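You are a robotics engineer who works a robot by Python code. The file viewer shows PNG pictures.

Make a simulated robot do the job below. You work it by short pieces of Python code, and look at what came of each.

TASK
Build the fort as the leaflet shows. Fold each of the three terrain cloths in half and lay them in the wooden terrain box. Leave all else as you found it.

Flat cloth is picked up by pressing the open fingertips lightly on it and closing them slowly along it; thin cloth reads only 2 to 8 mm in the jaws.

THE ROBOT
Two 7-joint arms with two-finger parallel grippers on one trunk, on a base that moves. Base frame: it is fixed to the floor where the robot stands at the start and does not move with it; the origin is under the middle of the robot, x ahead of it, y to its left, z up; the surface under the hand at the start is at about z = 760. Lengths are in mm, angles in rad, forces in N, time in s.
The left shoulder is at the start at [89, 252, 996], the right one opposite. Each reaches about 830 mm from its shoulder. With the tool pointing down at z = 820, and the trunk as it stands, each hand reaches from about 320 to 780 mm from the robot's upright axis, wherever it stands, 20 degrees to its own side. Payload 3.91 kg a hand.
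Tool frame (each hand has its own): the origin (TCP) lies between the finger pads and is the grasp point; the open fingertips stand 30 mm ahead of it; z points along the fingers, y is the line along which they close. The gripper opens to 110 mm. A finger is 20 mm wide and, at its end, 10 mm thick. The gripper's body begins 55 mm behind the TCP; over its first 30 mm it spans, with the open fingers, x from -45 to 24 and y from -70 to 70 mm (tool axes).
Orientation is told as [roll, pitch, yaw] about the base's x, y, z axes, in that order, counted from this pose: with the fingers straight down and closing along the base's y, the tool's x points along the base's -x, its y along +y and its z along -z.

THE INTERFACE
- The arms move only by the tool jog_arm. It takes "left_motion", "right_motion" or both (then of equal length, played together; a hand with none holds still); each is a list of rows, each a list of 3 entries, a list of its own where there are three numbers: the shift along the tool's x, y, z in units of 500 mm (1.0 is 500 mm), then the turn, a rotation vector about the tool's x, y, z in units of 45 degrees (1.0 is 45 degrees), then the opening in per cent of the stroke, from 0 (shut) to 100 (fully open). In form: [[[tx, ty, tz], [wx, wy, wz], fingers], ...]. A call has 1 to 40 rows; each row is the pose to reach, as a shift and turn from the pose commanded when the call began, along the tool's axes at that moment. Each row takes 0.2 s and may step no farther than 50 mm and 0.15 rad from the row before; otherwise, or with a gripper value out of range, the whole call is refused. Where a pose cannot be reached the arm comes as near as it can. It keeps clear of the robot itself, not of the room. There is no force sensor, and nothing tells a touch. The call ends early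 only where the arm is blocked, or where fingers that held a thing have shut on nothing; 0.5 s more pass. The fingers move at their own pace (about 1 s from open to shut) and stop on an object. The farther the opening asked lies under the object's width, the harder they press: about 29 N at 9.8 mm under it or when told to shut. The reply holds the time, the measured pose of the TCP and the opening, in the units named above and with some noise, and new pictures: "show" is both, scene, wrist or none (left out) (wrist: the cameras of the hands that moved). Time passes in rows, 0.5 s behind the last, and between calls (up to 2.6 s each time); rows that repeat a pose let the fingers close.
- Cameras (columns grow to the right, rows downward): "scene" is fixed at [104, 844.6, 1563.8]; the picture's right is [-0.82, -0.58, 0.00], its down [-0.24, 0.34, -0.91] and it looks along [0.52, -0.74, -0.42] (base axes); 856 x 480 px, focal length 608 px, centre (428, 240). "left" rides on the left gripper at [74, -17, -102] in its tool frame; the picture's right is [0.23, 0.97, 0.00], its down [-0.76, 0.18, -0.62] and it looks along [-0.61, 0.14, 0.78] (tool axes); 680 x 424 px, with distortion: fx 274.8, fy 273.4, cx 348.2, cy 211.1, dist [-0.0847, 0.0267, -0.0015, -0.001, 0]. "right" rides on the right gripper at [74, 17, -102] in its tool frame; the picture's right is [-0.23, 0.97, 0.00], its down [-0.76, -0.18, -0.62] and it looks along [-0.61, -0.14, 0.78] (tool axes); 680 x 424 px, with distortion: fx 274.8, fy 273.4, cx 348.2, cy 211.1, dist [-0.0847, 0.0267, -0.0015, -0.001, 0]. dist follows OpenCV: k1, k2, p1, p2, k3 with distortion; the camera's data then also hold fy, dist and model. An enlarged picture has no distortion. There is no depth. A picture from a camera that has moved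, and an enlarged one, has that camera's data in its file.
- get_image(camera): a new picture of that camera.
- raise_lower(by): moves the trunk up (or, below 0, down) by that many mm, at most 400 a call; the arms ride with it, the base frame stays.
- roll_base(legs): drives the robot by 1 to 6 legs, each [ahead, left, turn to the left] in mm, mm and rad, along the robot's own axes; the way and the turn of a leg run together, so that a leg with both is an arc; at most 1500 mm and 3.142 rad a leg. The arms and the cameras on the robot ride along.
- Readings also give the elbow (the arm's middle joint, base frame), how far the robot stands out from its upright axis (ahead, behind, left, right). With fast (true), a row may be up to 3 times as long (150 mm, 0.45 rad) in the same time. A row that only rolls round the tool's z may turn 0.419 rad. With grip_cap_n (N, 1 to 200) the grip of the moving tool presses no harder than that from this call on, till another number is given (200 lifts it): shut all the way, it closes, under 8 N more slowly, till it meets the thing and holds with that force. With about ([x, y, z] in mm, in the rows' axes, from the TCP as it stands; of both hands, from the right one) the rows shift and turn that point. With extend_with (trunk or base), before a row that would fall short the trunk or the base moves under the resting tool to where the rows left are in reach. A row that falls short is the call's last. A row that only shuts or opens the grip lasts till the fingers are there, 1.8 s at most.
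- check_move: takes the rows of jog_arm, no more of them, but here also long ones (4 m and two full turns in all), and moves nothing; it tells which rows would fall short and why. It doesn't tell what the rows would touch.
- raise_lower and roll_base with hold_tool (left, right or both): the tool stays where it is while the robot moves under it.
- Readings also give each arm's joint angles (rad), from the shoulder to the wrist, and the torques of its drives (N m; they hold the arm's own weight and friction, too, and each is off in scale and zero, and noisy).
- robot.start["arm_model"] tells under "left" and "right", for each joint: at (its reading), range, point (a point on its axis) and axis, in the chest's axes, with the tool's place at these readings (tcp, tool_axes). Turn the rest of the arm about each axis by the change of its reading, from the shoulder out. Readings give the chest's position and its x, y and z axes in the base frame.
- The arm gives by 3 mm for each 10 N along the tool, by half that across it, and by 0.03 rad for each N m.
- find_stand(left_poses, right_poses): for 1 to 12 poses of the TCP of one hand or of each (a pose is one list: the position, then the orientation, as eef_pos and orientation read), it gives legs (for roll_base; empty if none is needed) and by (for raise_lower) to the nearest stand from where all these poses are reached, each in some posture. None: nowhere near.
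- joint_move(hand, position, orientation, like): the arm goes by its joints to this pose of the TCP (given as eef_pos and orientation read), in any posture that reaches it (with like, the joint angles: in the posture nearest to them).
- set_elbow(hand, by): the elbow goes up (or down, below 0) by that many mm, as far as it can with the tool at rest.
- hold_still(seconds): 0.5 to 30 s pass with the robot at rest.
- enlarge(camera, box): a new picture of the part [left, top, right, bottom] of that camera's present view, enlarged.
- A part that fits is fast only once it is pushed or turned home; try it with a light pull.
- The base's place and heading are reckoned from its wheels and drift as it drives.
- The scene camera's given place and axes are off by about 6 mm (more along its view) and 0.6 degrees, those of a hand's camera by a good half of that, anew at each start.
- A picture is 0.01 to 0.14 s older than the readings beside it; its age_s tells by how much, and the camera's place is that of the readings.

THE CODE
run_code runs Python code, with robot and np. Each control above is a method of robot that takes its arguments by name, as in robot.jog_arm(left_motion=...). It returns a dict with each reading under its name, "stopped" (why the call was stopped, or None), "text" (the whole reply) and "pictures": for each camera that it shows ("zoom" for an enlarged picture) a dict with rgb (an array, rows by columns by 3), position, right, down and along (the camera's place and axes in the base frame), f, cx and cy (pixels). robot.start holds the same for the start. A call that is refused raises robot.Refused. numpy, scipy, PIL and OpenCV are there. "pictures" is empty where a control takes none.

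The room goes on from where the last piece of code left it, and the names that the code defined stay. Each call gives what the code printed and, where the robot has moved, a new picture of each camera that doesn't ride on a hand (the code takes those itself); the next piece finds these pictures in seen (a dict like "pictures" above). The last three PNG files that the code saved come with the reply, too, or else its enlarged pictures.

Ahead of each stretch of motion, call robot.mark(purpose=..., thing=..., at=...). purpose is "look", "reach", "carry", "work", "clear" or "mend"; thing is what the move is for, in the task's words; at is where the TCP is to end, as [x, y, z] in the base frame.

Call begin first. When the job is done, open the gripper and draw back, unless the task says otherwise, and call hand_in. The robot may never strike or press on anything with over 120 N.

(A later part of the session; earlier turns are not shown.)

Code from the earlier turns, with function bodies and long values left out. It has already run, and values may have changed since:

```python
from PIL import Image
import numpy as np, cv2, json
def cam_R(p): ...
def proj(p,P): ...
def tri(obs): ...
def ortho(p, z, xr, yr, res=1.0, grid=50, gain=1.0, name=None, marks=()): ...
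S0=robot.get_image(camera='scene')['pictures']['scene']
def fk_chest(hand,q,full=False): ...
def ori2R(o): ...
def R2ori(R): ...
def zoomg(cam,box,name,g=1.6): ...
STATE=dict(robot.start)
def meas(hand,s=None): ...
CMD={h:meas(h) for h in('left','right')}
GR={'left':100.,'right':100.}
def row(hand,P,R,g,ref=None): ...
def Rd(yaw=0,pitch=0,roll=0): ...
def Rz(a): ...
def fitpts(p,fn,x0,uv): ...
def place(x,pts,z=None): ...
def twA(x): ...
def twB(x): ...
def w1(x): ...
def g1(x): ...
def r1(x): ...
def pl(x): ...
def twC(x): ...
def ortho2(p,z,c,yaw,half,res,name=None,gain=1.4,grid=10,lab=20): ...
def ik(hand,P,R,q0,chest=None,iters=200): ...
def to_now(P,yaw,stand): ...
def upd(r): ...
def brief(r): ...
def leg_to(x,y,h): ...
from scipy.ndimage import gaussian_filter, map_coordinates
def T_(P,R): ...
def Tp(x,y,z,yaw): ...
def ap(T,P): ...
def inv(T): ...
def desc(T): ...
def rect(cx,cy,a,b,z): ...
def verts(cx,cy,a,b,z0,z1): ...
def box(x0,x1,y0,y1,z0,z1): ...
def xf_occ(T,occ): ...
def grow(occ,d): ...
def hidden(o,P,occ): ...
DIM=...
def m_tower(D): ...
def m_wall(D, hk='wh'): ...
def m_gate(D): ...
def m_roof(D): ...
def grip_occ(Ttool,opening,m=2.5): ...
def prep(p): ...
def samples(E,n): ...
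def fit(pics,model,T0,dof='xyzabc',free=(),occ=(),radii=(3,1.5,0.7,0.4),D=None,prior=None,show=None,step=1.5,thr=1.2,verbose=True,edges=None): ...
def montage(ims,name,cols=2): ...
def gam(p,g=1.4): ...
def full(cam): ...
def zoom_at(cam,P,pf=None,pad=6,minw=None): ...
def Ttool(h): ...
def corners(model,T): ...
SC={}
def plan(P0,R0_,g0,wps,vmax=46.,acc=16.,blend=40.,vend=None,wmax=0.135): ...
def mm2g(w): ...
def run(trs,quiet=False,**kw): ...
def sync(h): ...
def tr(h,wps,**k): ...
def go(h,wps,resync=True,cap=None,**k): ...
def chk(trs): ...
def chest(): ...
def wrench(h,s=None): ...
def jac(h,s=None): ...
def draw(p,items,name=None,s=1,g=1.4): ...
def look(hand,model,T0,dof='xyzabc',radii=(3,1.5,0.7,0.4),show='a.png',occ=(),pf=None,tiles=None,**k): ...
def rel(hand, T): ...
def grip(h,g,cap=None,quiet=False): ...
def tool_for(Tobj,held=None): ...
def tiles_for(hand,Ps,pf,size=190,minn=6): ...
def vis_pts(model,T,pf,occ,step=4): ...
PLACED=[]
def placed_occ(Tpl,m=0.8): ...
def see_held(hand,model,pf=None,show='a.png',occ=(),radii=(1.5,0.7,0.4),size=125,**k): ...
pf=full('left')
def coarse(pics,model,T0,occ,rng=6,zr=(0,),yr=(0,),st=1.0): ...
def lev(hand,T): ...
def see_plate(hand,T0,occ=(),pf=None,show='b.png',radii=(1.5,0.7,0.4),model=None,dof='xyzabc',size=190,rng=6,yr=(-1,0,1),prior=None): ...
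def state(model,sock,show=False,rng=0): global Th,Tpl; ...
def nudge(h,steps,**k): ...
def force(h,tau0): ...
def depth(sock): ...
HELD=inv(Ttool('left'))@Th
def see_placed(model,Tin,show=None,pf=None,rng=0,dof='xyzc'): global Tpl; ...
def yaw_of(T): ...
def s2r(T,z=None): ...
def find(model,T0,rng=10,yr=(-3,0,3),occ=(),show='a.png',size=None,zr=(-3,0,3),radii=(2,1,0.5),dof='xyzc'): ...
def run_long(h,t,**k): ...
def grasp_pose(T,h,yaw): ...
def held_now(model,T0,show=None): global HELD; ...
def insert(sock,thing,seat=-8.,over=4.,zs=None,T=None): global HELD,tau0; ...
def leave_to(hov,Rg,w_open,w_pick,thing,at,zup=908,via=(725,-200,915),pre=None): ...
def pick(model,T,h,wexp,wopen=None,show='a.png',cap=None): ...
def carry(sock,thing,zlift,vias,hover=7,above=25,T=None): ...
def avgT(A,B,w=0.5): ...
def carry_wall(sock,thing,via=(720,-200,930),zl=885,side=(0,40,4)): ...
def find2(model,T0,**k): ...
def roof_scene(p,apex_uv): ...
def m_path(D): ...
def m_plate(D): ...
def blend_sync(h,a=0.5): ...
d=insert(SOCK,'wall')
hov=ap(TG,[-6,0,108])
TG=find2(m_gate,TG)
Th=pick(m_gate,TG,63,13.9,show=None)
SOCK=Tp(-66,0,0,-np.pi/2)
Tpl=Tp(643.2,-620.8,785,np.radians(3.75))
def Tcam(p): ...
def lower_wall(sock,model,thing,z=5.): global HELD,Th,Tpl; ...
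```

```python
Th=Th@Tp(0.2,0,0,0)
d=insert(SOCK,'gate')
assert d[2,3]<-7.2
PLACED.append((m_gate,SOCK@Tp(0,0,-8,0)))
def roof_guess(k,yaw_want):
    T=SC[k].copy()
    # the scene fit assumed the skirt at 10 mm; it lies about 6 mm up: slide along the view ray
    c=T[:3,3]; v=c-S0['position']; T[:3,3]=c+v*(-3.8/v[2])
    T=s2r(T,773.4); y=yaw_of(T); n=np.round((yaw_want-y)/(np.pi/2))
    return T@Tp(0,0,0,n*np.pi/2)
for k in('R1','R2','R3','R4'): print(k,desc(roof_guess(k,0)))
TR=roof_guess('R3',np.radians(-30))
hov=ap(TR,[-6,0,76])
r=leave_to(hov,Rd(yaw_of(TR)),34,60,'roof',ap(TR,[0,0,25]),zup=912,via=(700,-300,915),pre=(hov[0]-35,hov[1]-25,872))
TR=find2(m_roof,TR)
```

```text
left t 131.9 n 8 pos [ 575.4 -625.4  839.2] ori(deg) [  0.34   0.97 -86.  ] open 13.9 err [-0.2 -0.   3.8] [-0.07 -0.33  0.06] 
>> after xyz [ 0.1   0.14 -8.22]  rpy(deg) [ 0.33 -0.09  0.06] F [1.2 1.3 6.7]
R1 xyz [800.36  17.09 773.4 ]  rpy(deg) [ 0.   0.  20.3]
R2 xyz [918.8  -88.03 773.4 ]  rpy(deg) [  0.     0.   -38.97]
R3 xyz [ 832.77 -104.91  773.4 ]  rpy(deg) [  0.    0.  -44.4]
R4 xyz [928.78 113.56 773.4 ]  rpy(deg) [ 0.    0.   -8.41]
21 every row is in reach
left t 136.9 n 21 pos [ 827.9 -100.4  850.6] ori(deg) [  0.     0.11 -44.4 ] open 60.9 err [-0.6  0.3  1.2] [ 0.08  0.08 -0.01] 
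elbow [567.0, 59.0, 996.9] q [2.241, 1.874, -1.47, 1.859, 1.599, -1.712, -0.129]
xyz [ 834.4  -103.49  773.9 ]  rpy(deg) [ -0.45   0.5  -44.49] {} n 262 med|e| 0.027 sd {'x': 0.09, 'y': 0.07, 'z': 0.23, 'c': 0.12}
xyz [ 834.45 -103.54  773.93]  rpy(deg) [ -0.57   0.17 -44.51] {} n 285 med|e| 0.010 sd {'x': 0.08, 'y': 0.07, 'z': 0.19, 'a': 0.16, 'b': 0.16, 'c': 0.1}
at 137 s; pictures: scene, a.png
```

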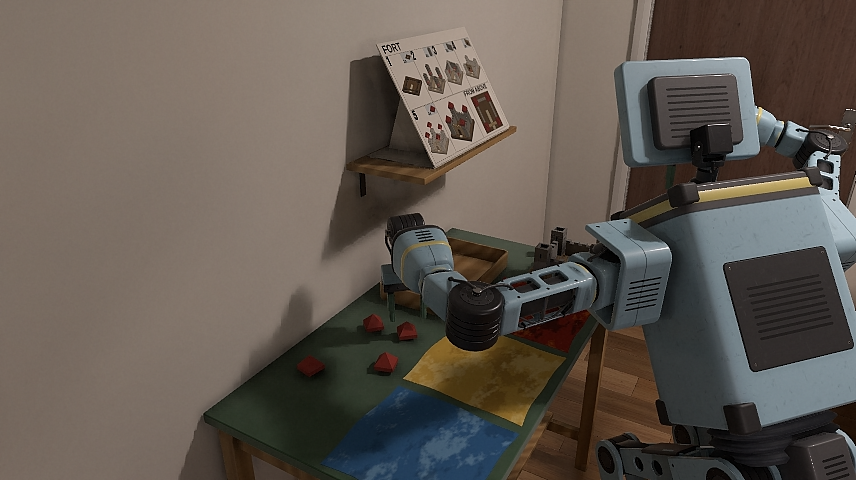

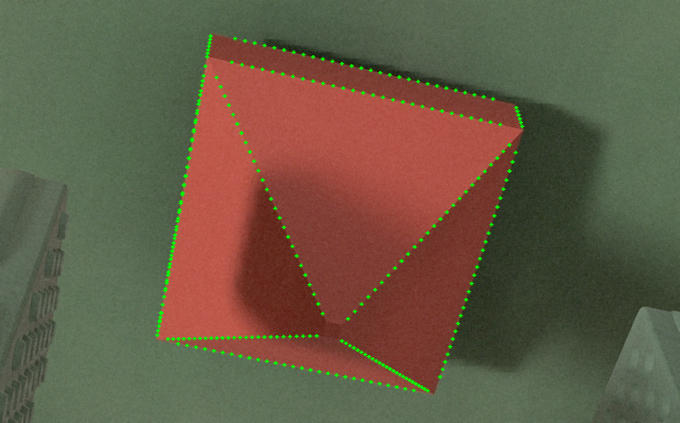

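```python
def carry_roof(sock,vias,zl=840,hover=22):
    Pp,Rp=tool_for(Tpl@sock@Tp(0,0,hover,0)); P0=CMD['left'][0]
    wps=[([P0[0],P0[1],zl],CMD['left'][1],None)]+[(v,None,None) for v in vias]+[(Pp+[0,35,10],Rp,None),(Pp,Rp,None)]
    t=tr('left',wps,blend=[20]+[120]*len(vias)+[18])
    c=chk({'left':t}); print(len(t),c); assert c.startswith('every')
    robot.mark(purpose='carry',thing='roof',at=tool_for(Tpl@sock)[0].tolist())
    r=run({'left':t}); blend_sync('left'); print('elbow',STATE['left_elbow'],'q',STATE['left_joint angles'])
def m_ttop(D):  # tower seen from its top: origin at centre of the top face
    w=D['tw']
    return rect(0,0,w,w,0)+rect(0,0,D['ti'],D['ti'],0)+verts(0,0,w,w,-50,0),[box(-w,w,-w,w,-83,0)]
def state_roof(sock,rng=3):
    global Th,Tpl,Ttop
    pf=full('left')
    Th=see_held('left',m_roof,pf,show='a.png',radii=(2,1,0.6,0.4))
    O=grip_occ(Ttool('left'),STATE['left_opening'])+xf_occ(Th,grow(m_roof(DIM)[1],0.6))
    Tpl=see_plate('left',Tpl,O,pf,rng=rng,show='c.png',prior={'a':0.3,'b':0.3,'z':1.0},size=170)
    T0=Tpl@sock
    print('>> by plate',desc(inv(T0)@Th))
    pics=[zoom_at('left',corners(m_ttop,T0),pf,pad=3)]
    Ttop,_=fit(pics,m_ttop,T0,'xyzc',occ=O,radii=(1.5,0.8,0.4),show='b.png',prior={'z':0.2},thr=0.8)
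    print('>> tower top in plate',desc(inv(Tpl)@Ttop)); print('>> by tower',desc(inv(Ttop)@Th))
Th=pick(m_roof,TR,24.5,41.7,show=None)
SOCK=Tp(66,-66,75,0)
Tpl=Tp(638.0,-623.1,784.8,np.radians(3.78))
carry_roof(SOCK,[(730,-230,900),(712,-480,922)])
state_roof(SOCK)
```

```text
left t 139.2 n 6 pos [ 833.6 -103.6  799.2] ori(deg) [  0.     0.11 -44.29] open 40.9 err [-0.4  0.5  0.8] [0.08 0.08 0.22] 
xyz [ 835.48 -103.37  773.91]  rpy(deg) [ -0.47   0.08 -44.26] {} n 248 med|e| 0.017 sd {'x': 0.11, 'y': 0.1, 'z': 0.16, 'a': 0.2, 'b': 0.22, 'c': 0.18}
>> in tool xyz [  1.23   1.48 -25.29]  rpy(deg) [-0.47 -0.03  0.03]
18 every row is in reach
left t 143.2 n 18 pos [ 707.8 -686.6  906.3] ori(deg) [0.63 0.11 4.01] open 40.9 err [ 0.7 -0.2 -0.8] [0.15 0.09 0.26] 
elbow [723.2, -385.0, 1041.0] q [2.328, 0.304, -1.457, 1.347, 1.663, -1.754, 1.789]
xyz [ 709.07 -685.57  881.44]  rpy(deg) [-0.21  0.05  3.79] {} n 359 med|e| 0.012 sd {'x': 0.1, 'y': 0.15, 'z': 0.14, 'a': 0.27, 'b': 0.11, 'c': 0.23}
xyz [ 638.29 -623.06  785.15]  rpy(deg) [-0.16  0.2   3.71] {} n 146 med|e| 0.013 sd {'x': 0.07, 'y': 0.06, 'z': 0.22, 'a': 0.3, 'b': 0.3, 'c': 0.08}
>> by plate xyz [ 0.26 -1.22 21.34]  rpy(deg) [-0.05 -0.15  0.08]
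xyz [ 707.68 -683.63  860.11]  rpy(deg) [-0.16  0.2   9.83] {} n 62 med|e| 0.033 sd {'x': 0.23, 'y': 0.35, 'z': 0.2, 'c': 1.31}
>> tower top in plate xyz [ 65.07 -65.14  75.  ]  rpy(deg) [-0.02 -0.02  6.12]
>> by tower xyz [ 0.96 -2.2  21.34]  rpy(deg) [-0.03 -0.13 -6.04]
at 143 s; pictures: scene, a.png, c.png, b.png
```

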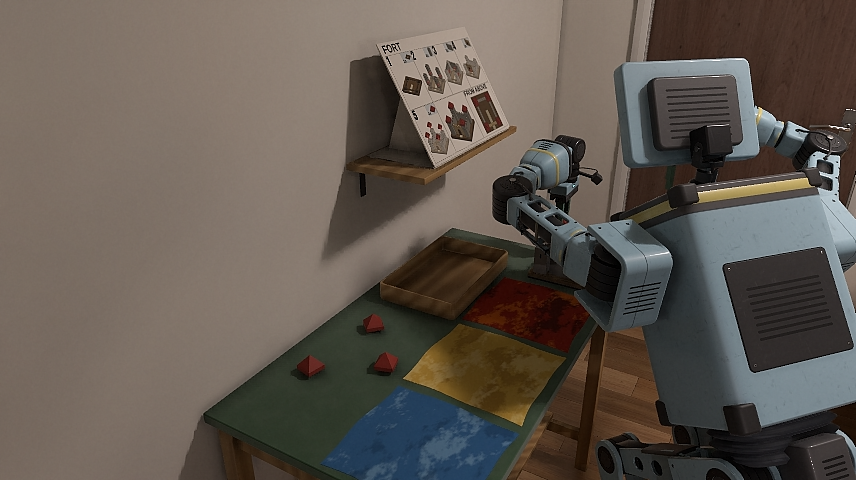

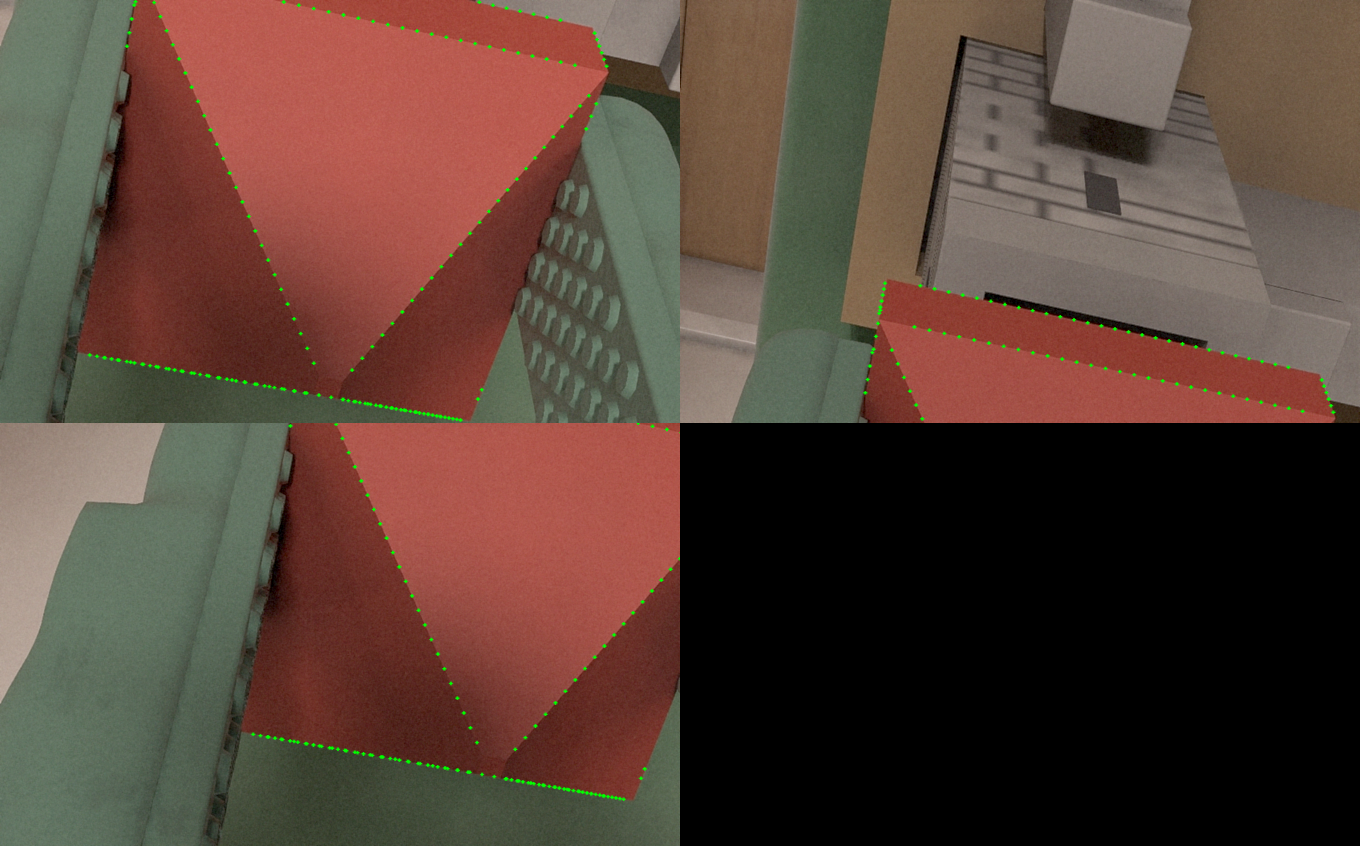

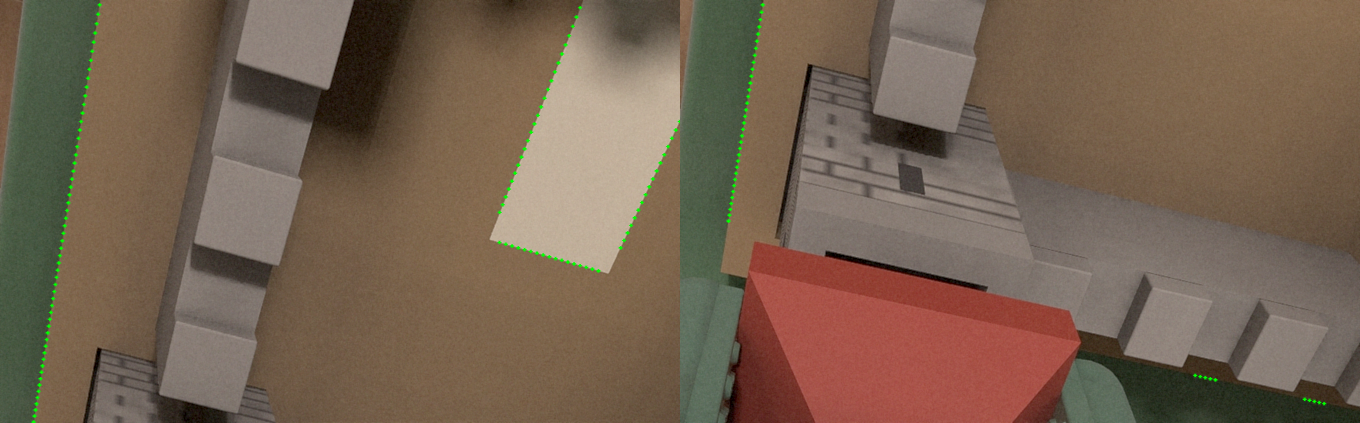

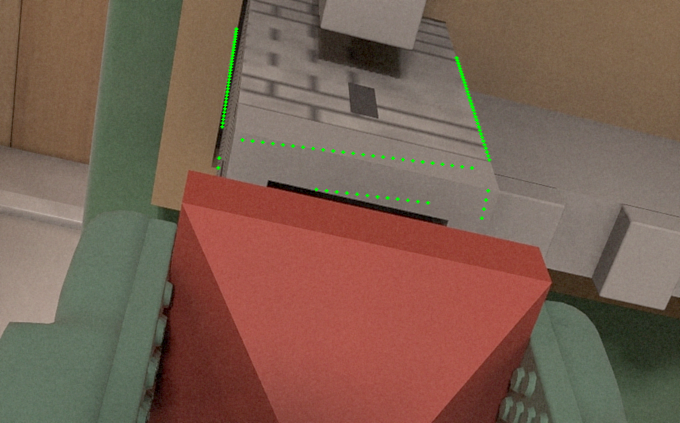

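```python
def hole(T0,show='b.png'):
    p=zoom_at('left',ap(T0,[[-18,-18,0],[-18,18,0],[-8,18,0],[-8,-18,0]]),pad=2)
    xs=np.arange(-20,-6,0.05); ys=np.arange(20,-20,-0.05); Y,X=np.meshgrid(ys,xs)
    uv=(proj(p,ap(T0,np.stack([X,Y,0*X],-1).reshape(-1,3)))-0.5).reshape(X.shape+(2,)).astype(np.float32)
    im=cv2.remap(p['rgb'],uv[...,0],uv[...,1],cv2.INTER_LINEAR); G=gaussian_filter(im[...,1].astype(float),2)
    # front edge: bright rim to darker hole, with growing x
    ex=[]
    for y0 in np.arange(-10,10.1,2):
        m=np.abs(ys-y0)<1; pr=np.log(G[:,m].mean(1)+8); d=np.gradient(pr); w=(xs>-14.3)&(xs<-10.9)
        dd=-d*w; j=np.where(dd>0.6*dd.max())[0][0]
        while dd[j+1]>dd[j]: j+=1
        ex.append((y0,xs[j]))
    ex=np.array(ex); k,b=np.polyfit(ex[:,0],ex[:,1],1)
    m=(xs>b+0.25)&(xs<b+0.7); pr=np.log(G[m].mean(0)+8); d=np.abs(np.gradient(pr))
    yl=ys[(d*(np.abs(ys-12.5)<2)).argmax()]; yr_=ys[(d*(np.abs(ys+12.5)<2)).argmax()]
    yaw=-np.arctan(k); cy=(yl+yr_)/2; c=np.array([b+k*cy,cy,0])+Rz(yaw)@[12.5,0,0]
    print('hole: front',round(b,2),'sides',round(yl,2),round(yr_,2),'width',round(yl-yr_,2),'yaw',round(np.degrees(yaw),2),'res',np.std(ex[:,1]-k*ex[:,0]-b).round(3),'centre',c.round(2))
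    im=np.clip(255*(im/255.)**(1/1.6),0,255).astype(np.uint8).copy()
    for y in(yl,yr_): cv2.drawMarker(im,(int((20-y)/0.05),int((b+k*y+20)/0.05)),(0,255,0),cv2.MARKER_CROSS,14,1)
    Image.fromarray(im).save(show)
    return T0@Tp(c[0],c[1],0,yaw),yl-yr_
Ttop,wd=hole(Tpl@SOCK)
print(desc(inv(Ttop)@Th))
```

```text
hole: front -12.55 sides 13.2 -11.7 width 24.9 yaw -0.0 res 0.0 centre [-0.05  0.75  0.  ]
xyz [ 0.31 -1.97 21.34]  rpy(deg) [-0.05 -0.15  0.08]
at 143 s; pictures: b.png
```

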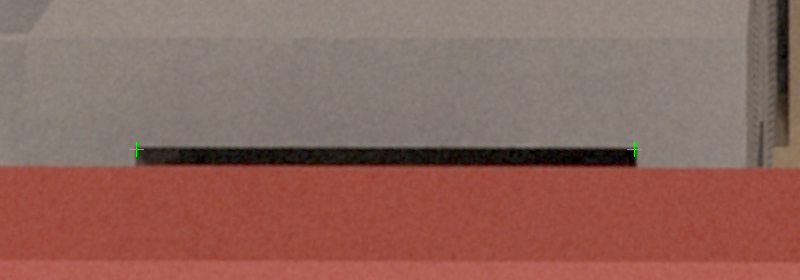

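```python
ZS=[18,13,10.5,9,7,4.5,1.5,-1,-3]
d=insert(np.eye(4),'roof',seat=0,zs=ZS,T=Ttop)
HC=inv(Tcam(full('left')))
Th2=see_held('left',m_roof,show='a.png',radii=(2,1,0.6,0.4)); print('roof on tower',desc(inv(Ttop)@Th2))
```

```text
left t 145.4 n 9 pos [ 706.8 -684.3  885.6] ori(deg) [0.29 0.23 4.13] open 40.9 err [-0.6  0.4  3.6] [-0.39 -0.06  0.2 ] 
>> after xyz [-0.52  0.3   0.63]  rpy(deg) [-0.4  -0.03  0.2 ] F [-0.2 -0.2  6.3]
xyz [ 708.26 -683.34  860.43]  rpy(deg) [-0.4   0.13  3.86] {} n 220 med|e| 0.015 sd {'x': 0.11, 'y': 0.15, 'z': 0.16, 'a': 0.31, 'b': 0.15, 'c': 0.24}
roof on tower xyz [-0.28  0.37  0.33]  rpy(deg) [-0.24 -0.07  0.16]
at 145 s; pictures: scene, a.png
```

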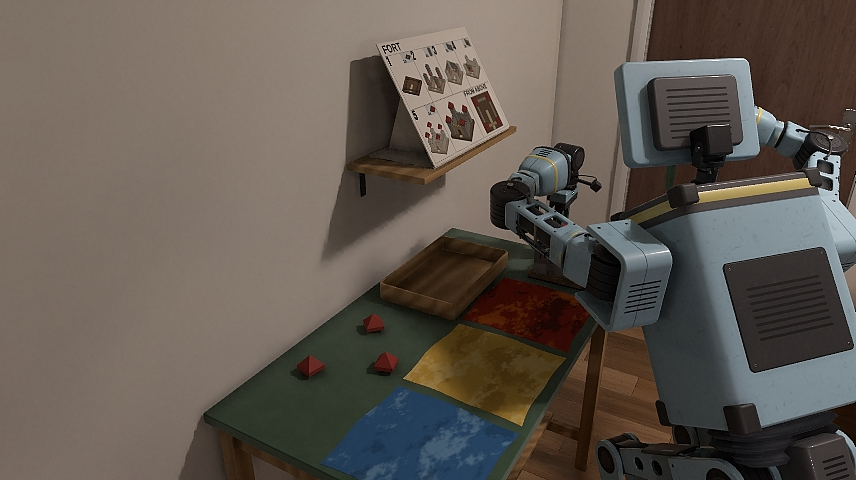

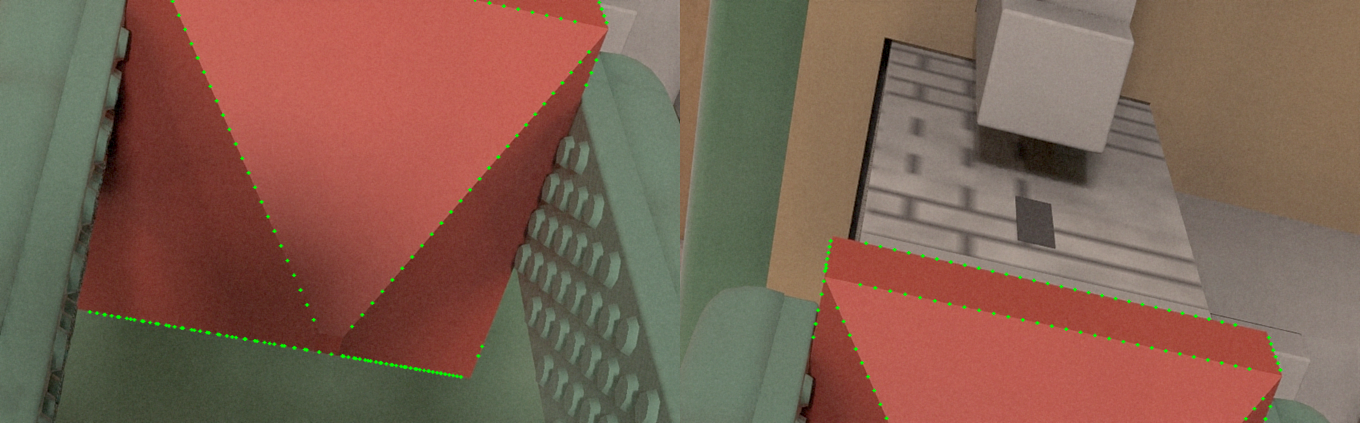

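```python
Tsh=Tp(841,-187,1108,np.radians(3.5))
def shelf_clear(t):
    best=1e9
    for P,R,g in t:
        W=ap(inv(Tsh),P-190*R[:,2])
        dh=np.hypot(max(-W[0],0),max(W[1],0,-520-W[1]))-62; dv=-(W[2]+38)
        best=min(best,max(dh,dv))
    return round(best,1)
def leave_to(hov,Rg,w_open,w_pick,thing,at,zup=908,via=(725,-200,915),pre=None):
    P,R=CMD['left']; Pm=P.copy(); Pm[2]=meas('left')[0][2]
    t0=[(Pm,R,GR['left']),(Pm,R,mm2g(w_open))]
    up=Pm.copy(); up[2]=max(zup,Pm[2]+20)
    wps=[(up+[0,0,12],R,mm2g(w_open)),(via,None,None)]+([(pre,None,None)] if pre is not None else [])+[(hov,Rg,mm2g(w_pick))]
    t=t0+plan(Pm,R,mm2g(w_open),wps,blend=[14,150]+([40] if pre is not None else []))
    c=chk({'left':t}); sc=shelf_clear(t); print(len(t),c,'shelf',sc); assert c.startswith('every') and sc>15
    robot.mark(purpose='reach',thing=thing,at=[float(v) for v in at])
    r=run({'left':t}); blend_sync('left'); print('elbow',STATE['left_elbow'],'q',STATE['left_joint angles'])
    return r
PLACED.append((m_roof,SOCK))
TR=roof_guess('R2',np.radians(-30))
hov=ap(TR,[-6,0,72])
r=leave_to(hov,Rd(yaw_of(TR)),58,60,'roof',ap(TR,[0,0,25]),zup=932,via=(720,-200,890),pre=(hov[0]-50,hov[1]-12,858))
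TR=find2(m_roof,TR)
```

```text
22 every row is in reach shelf 8.2
Traceback (most recent call last):
  File "code66", line 23, in <module>
    r=leave_to(hov,Rd(yaw_of(TR)),58,60,'roof',ap(TR,[0,0,25]),zup=932,via=(720,-200,890),pre=(hov[0]-50,hov[1]-12,858))
  File "code66", line 16, in leave_to
    c=chk({'left':t}); sc=shelf_clear(t); print(len(t),c,'shelf',sc); assert c.startswith('every') and sc>15
                                                                             ^^^^^^^^^^^^^^^^^^^^^^^^^^^^^^^
AssertionError
at 145 s; pictures: scene
```

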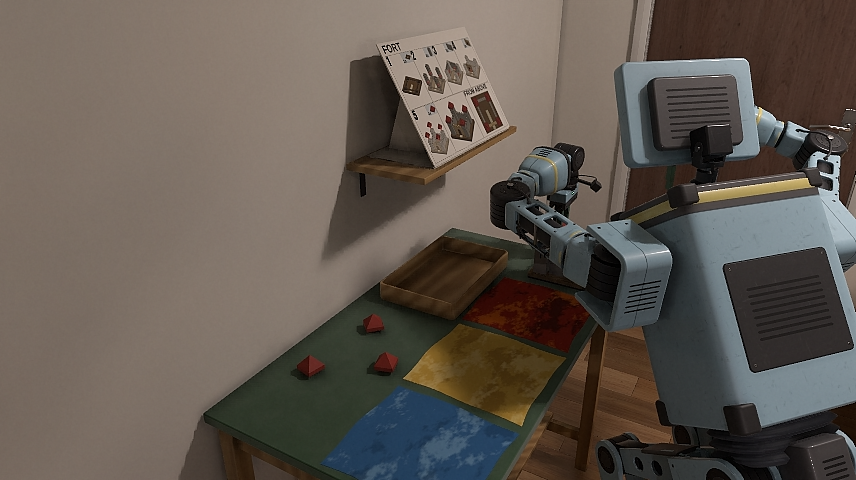

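```python
r=leave_to(hov,Rd(yaw_of(TR)),58,60,'roof',ap(TR,[0,0,25]),zup=932,via=(715,-170,864),pre=(hov[0]-50,hov[1]-5,850))
TR=find2(m_roof,TR)
```

```text
23 every row is in reach shelf 23.9
left t 150.4 n 23 pos [914.4 -83.7 846. ] ori(deg) [ -0.23   0.   -38.79] open 58.0 err [0.3 0.6 0.6] [-0.18  0.14  0.18] 
elbow [626.9, 21.8, 1000.1] q [2.168, 1.665, -1.422, 1.456, 1.564, -1.688, -0.229]
xyz [920.13 -86.31 774.48]  rpy(deg) [ -0.45   0.5  -38.96] {} n 243 med|e| 0.041 sd {'x': 0.11, 'y': 0.06, 'z': 0.25, 'c': 0.14}
xyz [920.2  -86.4  774.39]  rpy(deg) [ -0.75   0.12 -39.05] {} n 276 med|e| 0.011 sd {'x': 0.09, 'y': 0.07, 'z': 0.19, 'a': 0.16, 'b': 0.16, 'c': 0.1}
at 150 s; pictures: scene, a.png
```

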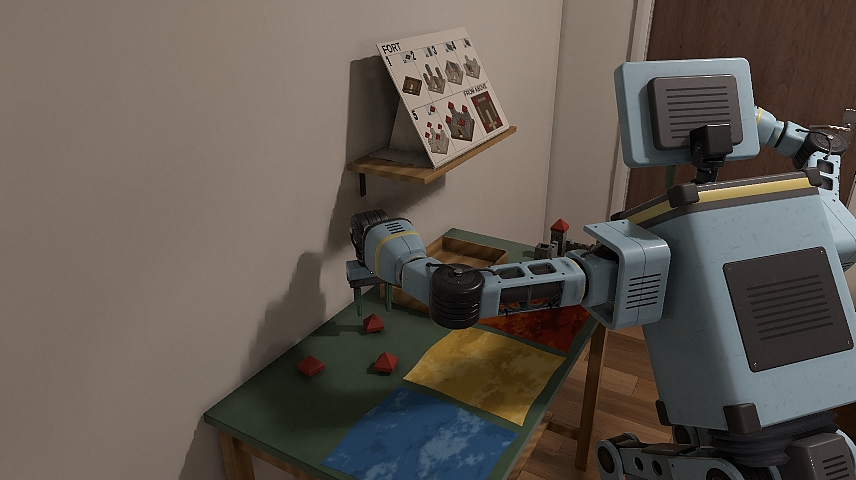

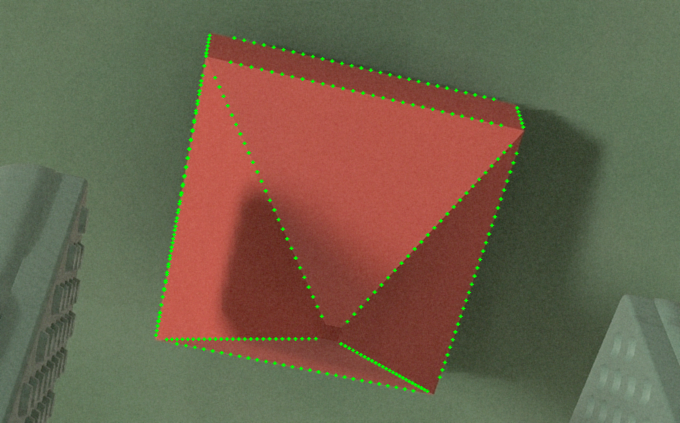

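```python
def carry_roof(sock,vias,zl=832,hover=23):
    Pp,Rp=tool_for(Tpl@sock@Tp(0,0,hover,0)); P0=CMD['left'][0]
    wps=[([P0[0],P0[1],zl],CMD['left'][1],None)]+[(v,None,None) for v in vias]+[(Pp+[0,35,10],Rp,None),(Pp,Rp,None)]
    t=tr('left',wps,blend=[20]+[120]*len(vias)+[18])
    c=chk({'left':t}); sc=shelf_clear(t); print(len(t),c,'shelf',sc); assert c.startswith('every') and sc>15
    robot.mark(purpose='carry',thing='roof',at=tool_for(Tpl@sock)[0].tolist())
    r=run({'left':t}); blend_sync('left'); print('elbow',STATE['left_elbow'],'q',STATE['left_joint angles'])
def state_roof(sock,rng=2):
    global Th,Tpl,Ttop
    pf=full('left')
    Th=see_held('left',m_roof,pf,show=None,radii=(2,1,0.6,0.4))
    O=grip_occ(Ttool('left'),STATE['left_opening'])+xf_occ(Th,grow(m_roof(DIM)[1],0.6))
    Tpl=see_plate('left',Tpl,O,pf,rng=rng,yr=(0,),show='c.png',prior={'a':0.2,'b':0.2,'z':0.5},size=170)
    print('>> by plate',desc(inv(Tpl@sock)@Th))
    Ttop,wd=hole(Tpl@sock); print('>> by hole',desc(inv(Ttop)@Th))
Th=pick(m_roof,TR,24.5,41.3,show=None)
SOCK=Tp(-66,-66,75,0)
Tpl=T_([639.6,-623.3,784.6],Tpl[:3,:3])
carry_roof(SOCK,[(715,-130,862),(600,-470,925)])
state_roof(SOCK)
```

```text
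left t 152.8 n 6 pos [920.4 -87.3 799.1] ori(deg) [  0.29  -0.17 -39.19] open 40.9 err [ 0.6 -0.3  0.2] [ 0.11 -0.31 -0.14] 
xyz [921.02 -85.91 774.35]  rpy(deg) [ -0.47   0.06 -38.83] {} n 392 med|e| 0.014 sd {'x': 0.09, 'y': 0.08, 'z': 0.13, 'a': 0.15, 'b': 0.14, 'c': 0.12}
>> in tool xyz [ -0.47   1.34 -24.75]  rpy(deg) [-0.75  0.23  0.36]
22 every row is in reach shelf 28.7
left t 157.7 n 22 pos [ 577.7 -693.6  905.6] ori(deg) [ 0.57 -0.4   3.09] open 40.9 err [-1.2  1.1 -2.1] [-0.   -0.37 -0.25] 
elbow [703.0, -418.9, 1046.9] q [2.346, 0.185, -1.447, 1.604, 1.721, -1.728, 2.152]
xyz [ 577.79 -692.81  881.04]  rpy(deg) [-0.68 -0.14  3.05] {} n 344 med|e| 0.011 sd {'x': 0.12, 'y': 0.16, 'z': 0.16, 'a': 0.28, 'b': 0.12, 'c': 0.24}
xyz [ 637.41 -623.    784.36]  rpy(deg) [-0.24  0.14  3.73] {} n 288 med|e| 0.011 sd {'x': 0.04, 'y': 0.06, 'z': 0.28, 'a': 0.16, 'b': 0.18, 'c': 0.04}
>> by plate xyz [ 1.72 -0.19 21.25]  rpy(deg) [-0.44 -0.28 -0.69]
hole: front -13.14 sides 14.5 -11.75 width 26.25 yaw -0.1 res 0.831 centre [-0.64  1.35  0.  ]
>> by hole xyz [ 2.36 -1.54 21.25]  rpy(deg) [-0.44 -0.28 -0.58]
at 158 s; pictures: scene, c.png, b.png
```

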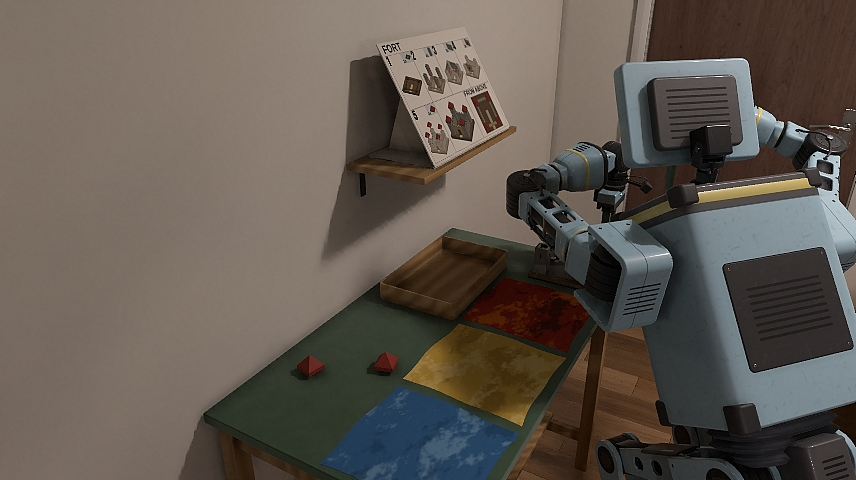

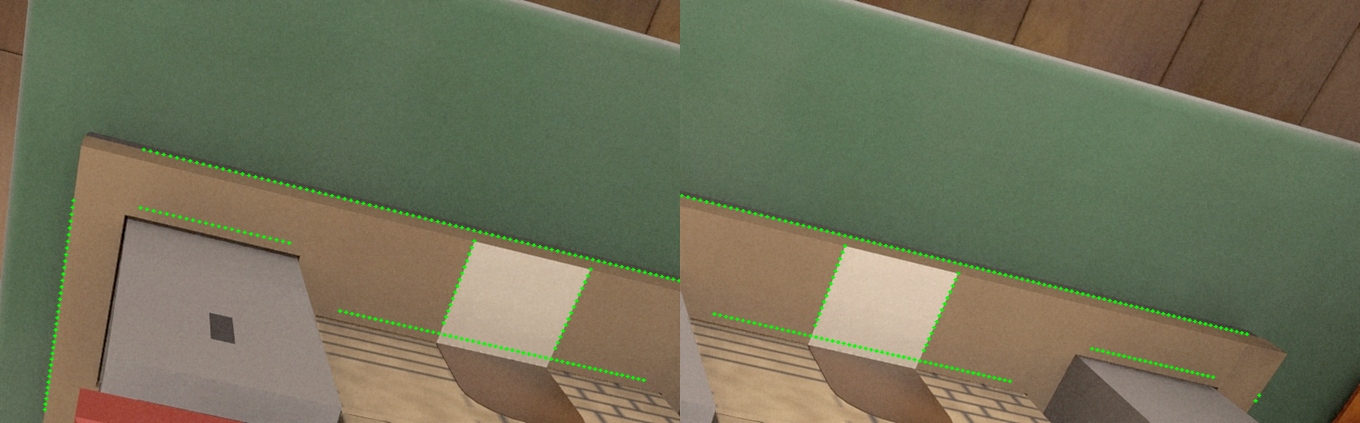

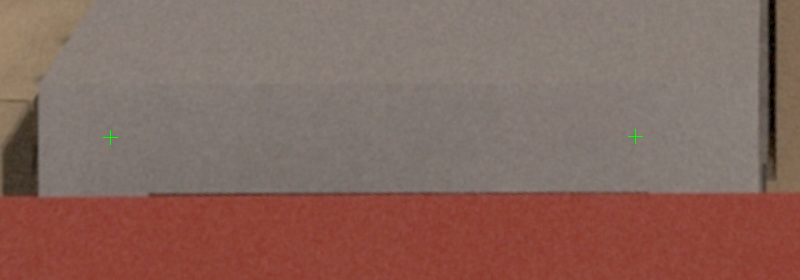

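```python
Ttop=Tpl@SOCK@Tp(2.1,0.05,0,np.radians(-0.2)); Tpl=Tpl@Tp(2.15,0,0,0)
print(desc(inv(Ttop)@Th))
d=insert(np.eye(4),'roof',seat=0,zs=ZS,T=Ttop)
Th2=see_held('left',m_roof,show='b.png',radii=(2,1,0.6,0.4)); d2=inv(Ttop)@Th2; print('roof on tower',desc(d2))
assert d2[2,3]<1.3
PLACED.append((m_roof,SOCK))
TR=roof_guess('R4',np.radians(0))
hov=ap(TR,[-6,0,72])
r=leave_to(hov,Rd(yaw_of(TR)),58,60,'roof',ap(TR,[0,0,25]),zup=932,via=(660,-200,915),pre=(hov[0]-35,hov[1]-35,868))
TR=find2(m_roof,TR)
```

```text
xyz [-0.38 -0.24 21.25]  rpy(deg) [-0.44 -0.28 -0.49]
left t 159.7 n 9 pos [ 578.  -693.8  884.5] ori(deg) [ 0.92 -0.11  3.67] open 40.9 err [-0.2 -0.2  3.2] [-0.09 -0.    0.09] 
>> after xyz [-0.17 -0.22  0.15]  rpy(deg) [-0.09  0.    0.09] F [0.9 1.9 6.3]
xyz [ 578.   -692.69  859.84]  rpy(deg) [-0.28  0.11  3.74] {} n 337 med|e| 0.014 sd {'x': 0.1, 'y': 0.15, 'z': 0.14, 'a': 0.27, 'b': 0.11, 'c': 0.23}
roof on tower xyz [-0.11 -0.04  0.05]  rpy(deg) [-0.04 -0.03  0.2 ]
27 every row is in reach shelf 69.0
left t 165.7 n 27 pos [921.8 114.1 846.9] ori(deg) [ 0.06 -0.29 -8.31] open 58.0 err [-1.  -0.3  1.5] [ 0.02 -0.29  0.1 ] 
elbow [627.9, 20.9, 1006.9] q [1.93, 1.663, -1.183, 0.792, 1.504, -1.67, -0.356]
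xyz [929.13 114.41 773.65]  rpy(deg) [-0.45  0.5  -8.42] {} n 252 med|e| 0.043 sd {'x': 0.11, 'y': 0.04, 'z': 0.24, 'c': 0.13}
xyz [929.22 114.35 773.56]  rpy(deg) [-1.03  0.02 -8.51] {} n 273 med|e| 0.009 sd {'x': 0.1, 'y': 0.04, 'z': 0.18, 'a': 0.16, 'b': 0.16, 'c': 0.09}
at 166 s; pictures: scene, b.png, a.png
```

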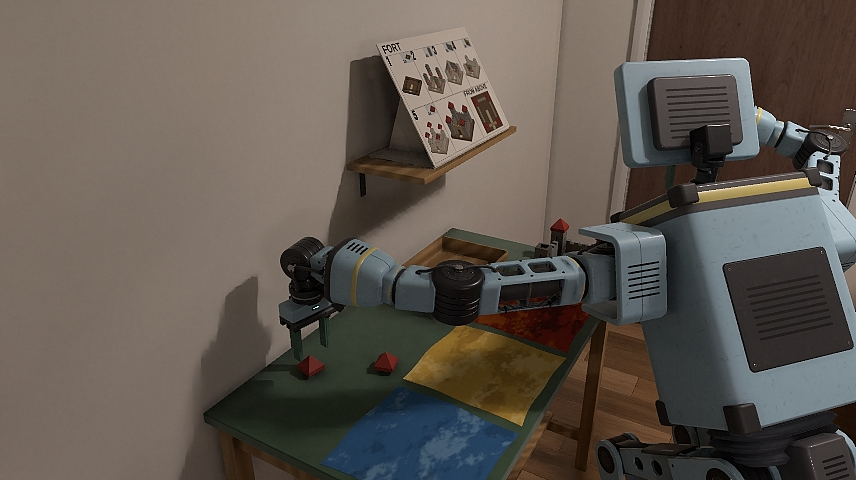

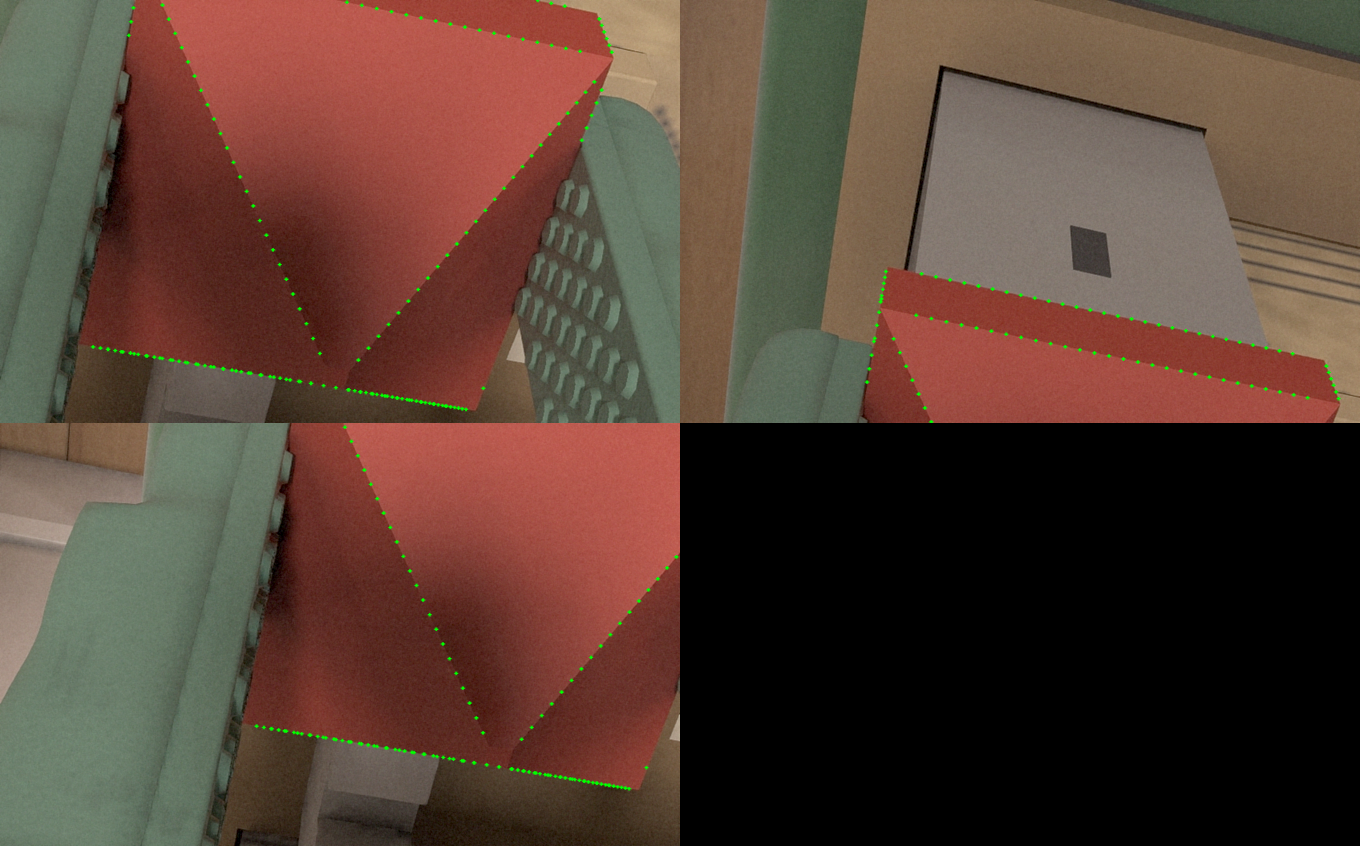

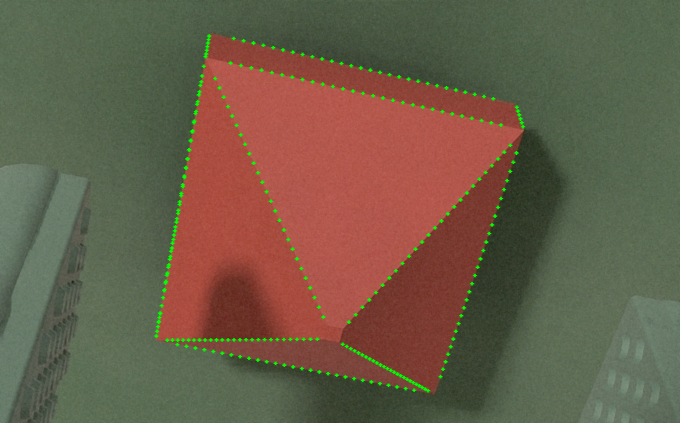

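```python
Th=pick(m_roof,TR,24.5,41.3,show=None)
SOCK=Tp(66,66,75,0)
Tpl=T_([638.3,-622.7,784.7],Tpl[:3,:3])
carry_roof(SOCK,[(715,-130,890)],zl=862,hover=27)
state_roof(SOCK,rng=0)
```

```text
left t 168.1 n 6 pos [929.6 113.9 797.7] ori(deg) [ 0.11  0.17 -8.48] open 40.9 err [ 0.5  0.1 -0.4] [0.14 0.15 0.03] 
xyz [929.6 114.8 773.3]  rpy(deg) [-1.23  0.1  -8.62] {} n 350 med|e| 0.016 sd {'x': 0.1, 'y': 0.12, 'z': 0.14, 'a': 0.24, 'b': 0.15, 'c': 0.21}
>> in tool xyz [ -0.06   0.85 -24.41]  rpy(deg) [-1.34 -0.07 -0.14]
21 every row is in reach shelf 55.5
left t 172.7 n 21 pos [ 700.6 -553.8  910. ] ori(deg) [1.09 0.4  3.5 ] open 40.9 err [ 0.3 -0.4 -0.6] [-0.02  0.19 -0.38] 
elbow [754.9, -261.0, 1033.0] q [2.313, 0.689, -1.401, 1.855, 1.74, -1.792, 1.911]
xyz [ 700.47 -552.58  885.57]  rpy(deg) [-0.36  0.42  3.45] {} n 347 med|e| 0.014 sd {'x': 0.1, 'y': 0.16, 'z': 0.15, 'a': 0.29, 'b': 0.13, 'c': 0.24}
xyz [ 638.42 -622.53  784.86]  rpy(deg) [-0.21  0.14  3.78] {} n 77 med|e| 0.010 sd {'x': 0.07, 'y': 0.14, 'z': 0.49, 'a': 0.2, 'b': 0.2, 'c': 0.12}
>> by plate xyz [ 0.28 -0.68 26.11]  rpy(deg) [-0.14  0.28 -0.33]
hole: front -13.26 sides 12.8 -12.15 width 24.95 yaw 0.35 res 0.015 centre [-0.76  0.4   0.  ]
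>> by hole xyz [ 1.04 -1.09 26.11]  rpy(deg) [-0.14  0.28 -0.69]
at 173 s; pictures: scene, c.png, b.png
```

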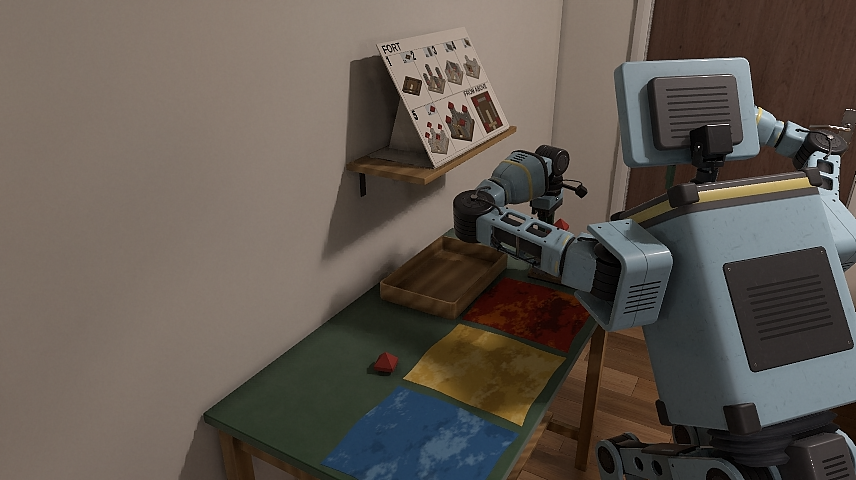

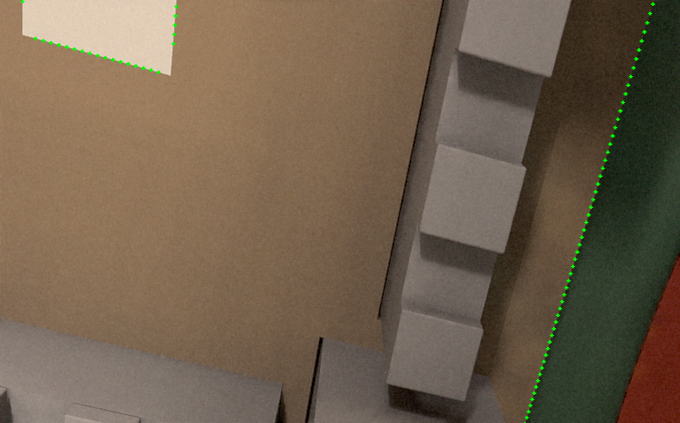

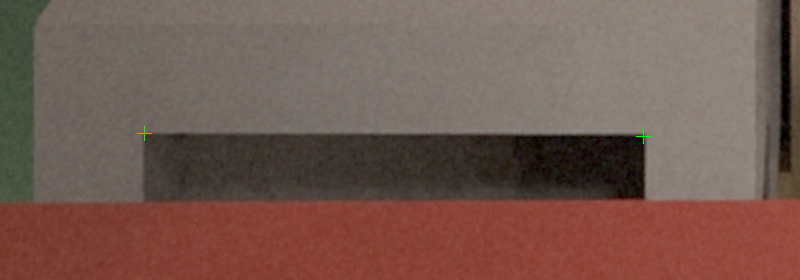

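```python
ZS=[22,15,11,9,7,4.5,1.5,-1,-3]
d=insert(np.eye(4),'roof',seat=0,zs=ZS,T=Ttop)
Th2=see_held('left',m_roof,show=None,radii=(2,1,0.6,0.4)); d2=inv(Ttop)@Th2; print('roof on tower',desc(d2))
assert d2[2,3]<1.3
PLACED.append((m_roof,SOCK))
TR=roof_guess('R1',np.radians(0))
hov=ap(TR,[-6,0,72])
r=leave_to(hov,Rd(yaw_of(TR)),58,60,'roof',ap(TR,[0,0,25]),zup=932,via=(720,-250,915),pre=(hov[0]-15,hov[1]-45,868))
TR=find2(m_roof,TR)
```

```text
left t 174.6 n 9 pos [ 698.9 -552.7  884.3] ori(deg) [1.03 0.11 4.41] open 40.9 err [-0.4  0.3  3.4] [-0.2  -0.03  0.23] 
>> after xyz [-0.41  0.2   0.41]  rpy(deg) [-0.2  -0.01  0.23] F [0.3 1.6 7.3]
xyz [ 698.79 -551.46  859.79]  rpy(deg) [-0.29 -0.1   4.42] {} n 213 med|e| 0.024 sd {'x': 0.11, 'y': 0.14, 'z': 0.18, 'a': 0.3, 'b': 0.19, 'c': 0.25}
roof on tower xyz [-0.49  0.25  0.33]  rpy(deg) [-0.08 -0.24  0.29]
20 every row is in reach shelf 39.2
left t 179.2 n 20 pos [792.9  15.9 846.7] ori(deg) [ 0.06 -0.17 20.17] open 60.9 err [-1.8  0.9  1.3] [ 0.11 -0.14 -0.13] 
elbow [492.1, 83.0, 1015.2] q [2.094, 2.115, -1.405, 1.77, 1.637, -1.634, 0.672]
xyz [800.01  15.79 773.54]  rpy(deg) [-0.45  0.5  20.42] {} n 255 med|e| 0.018 sd {'x': 0.08, 'y': 0.06, 'z': 0.19, 'c': 0.1}
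xyz [800.03  15.74 773.57]  rpy(deg) [-0.69  0.42 20.35] {} n 251 med|e| 0.007 sd {'x': 0.09, 'y': 0.07, 'z': 0.19, 'a': 0.19, 'b': 0.16, 'c': 0.11}
at 179 s; pictures: scene, a.png
```

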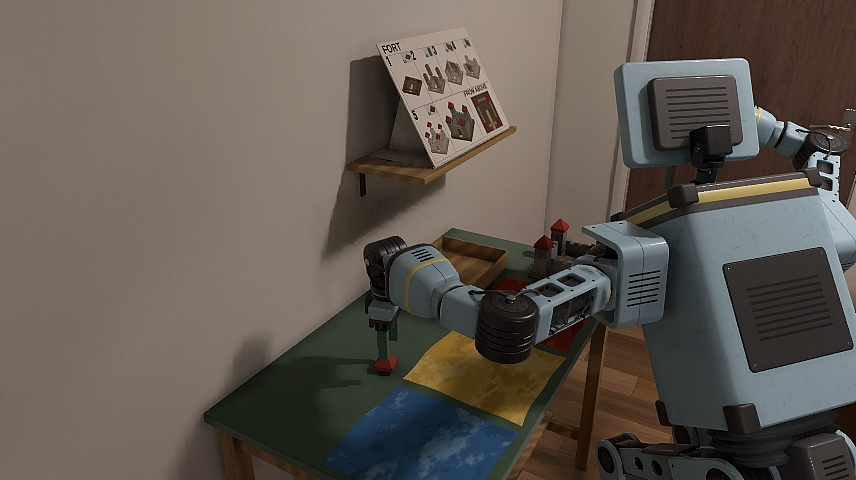

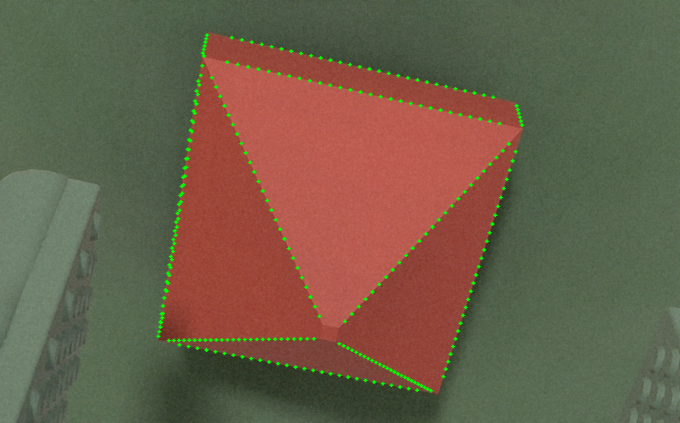

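```python
Th=pick(m_roof,TR,24.5,41.3,show=None)
SOCK=Tp(-66,66,75,0)
Tpl=T_([639.75,-622.9,784.5],Tpl[:3,:3])
carry_roof(SOCK,[(640,-280,895)],zl=835,hover=28)
pf=full('left')
Th=see_held('left',m_roof,pf,show=None,radii=(2,1,0.6,0.4))
Ttop,wd=hole(Tpl@SOCK); print('>> by hole',desc(inv(Ttop)@Th))
```

```text
left t 181.5 n 6 pos [800.2  15.  797.9] ori(deg) [ 0.11 -0.11 20.68] open 40.9 err [-0.2 -0.1 -0.2] [ 0.15 -0.07  0.33] 
xyz [800.44  15.75 773.52]  rpy(deg) [-0.87  0.36 20.33] {} n 219 med|e| 0.015 sd {'x': 0.09, 'y': 0.14, 'z': 0.17, 'a': 0.26, 'b': 0.21, 'c': 0.2}
>> in tool xyz [  0.44   0.56 -24.38]  rpy(deg) [-0.99  0.47 -0.36]
18 left hand would fall short: row 9, 10, 11, 12, 13, 14 (row 9: joint 4 at its end (1 is at the shoulder); short by 30.0 mm and 0.017 rad; another posture of the arm reaches the last pose; with extend_with the robot looks for a place from which the rows are in reach) shelf 71.6
Traceback (most recent call last):
  File "code72", line 5, in <module>
    carry_roof(SOCK,[(640,-280,895)],zl=835,hover=28)
    ~~~~~~~~~~^^^^^^^^^^^^^^^^^^^^^^^^^^^^^^^^^^^^^^^
  File "code68", line 6, in carry_roof
    c=chk({'left':t}); sc=shelf_clear(t); print(len(t),c,'shelf',sc); assert c.startswith('every') and sc>15
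                                                                             ^^^^^^^^^^^^^^^^^^^^^^^^^^^^^^^
AssertionError
at 182 s; pictures: scene, 525_zoom.png, 526_zoom.png
```

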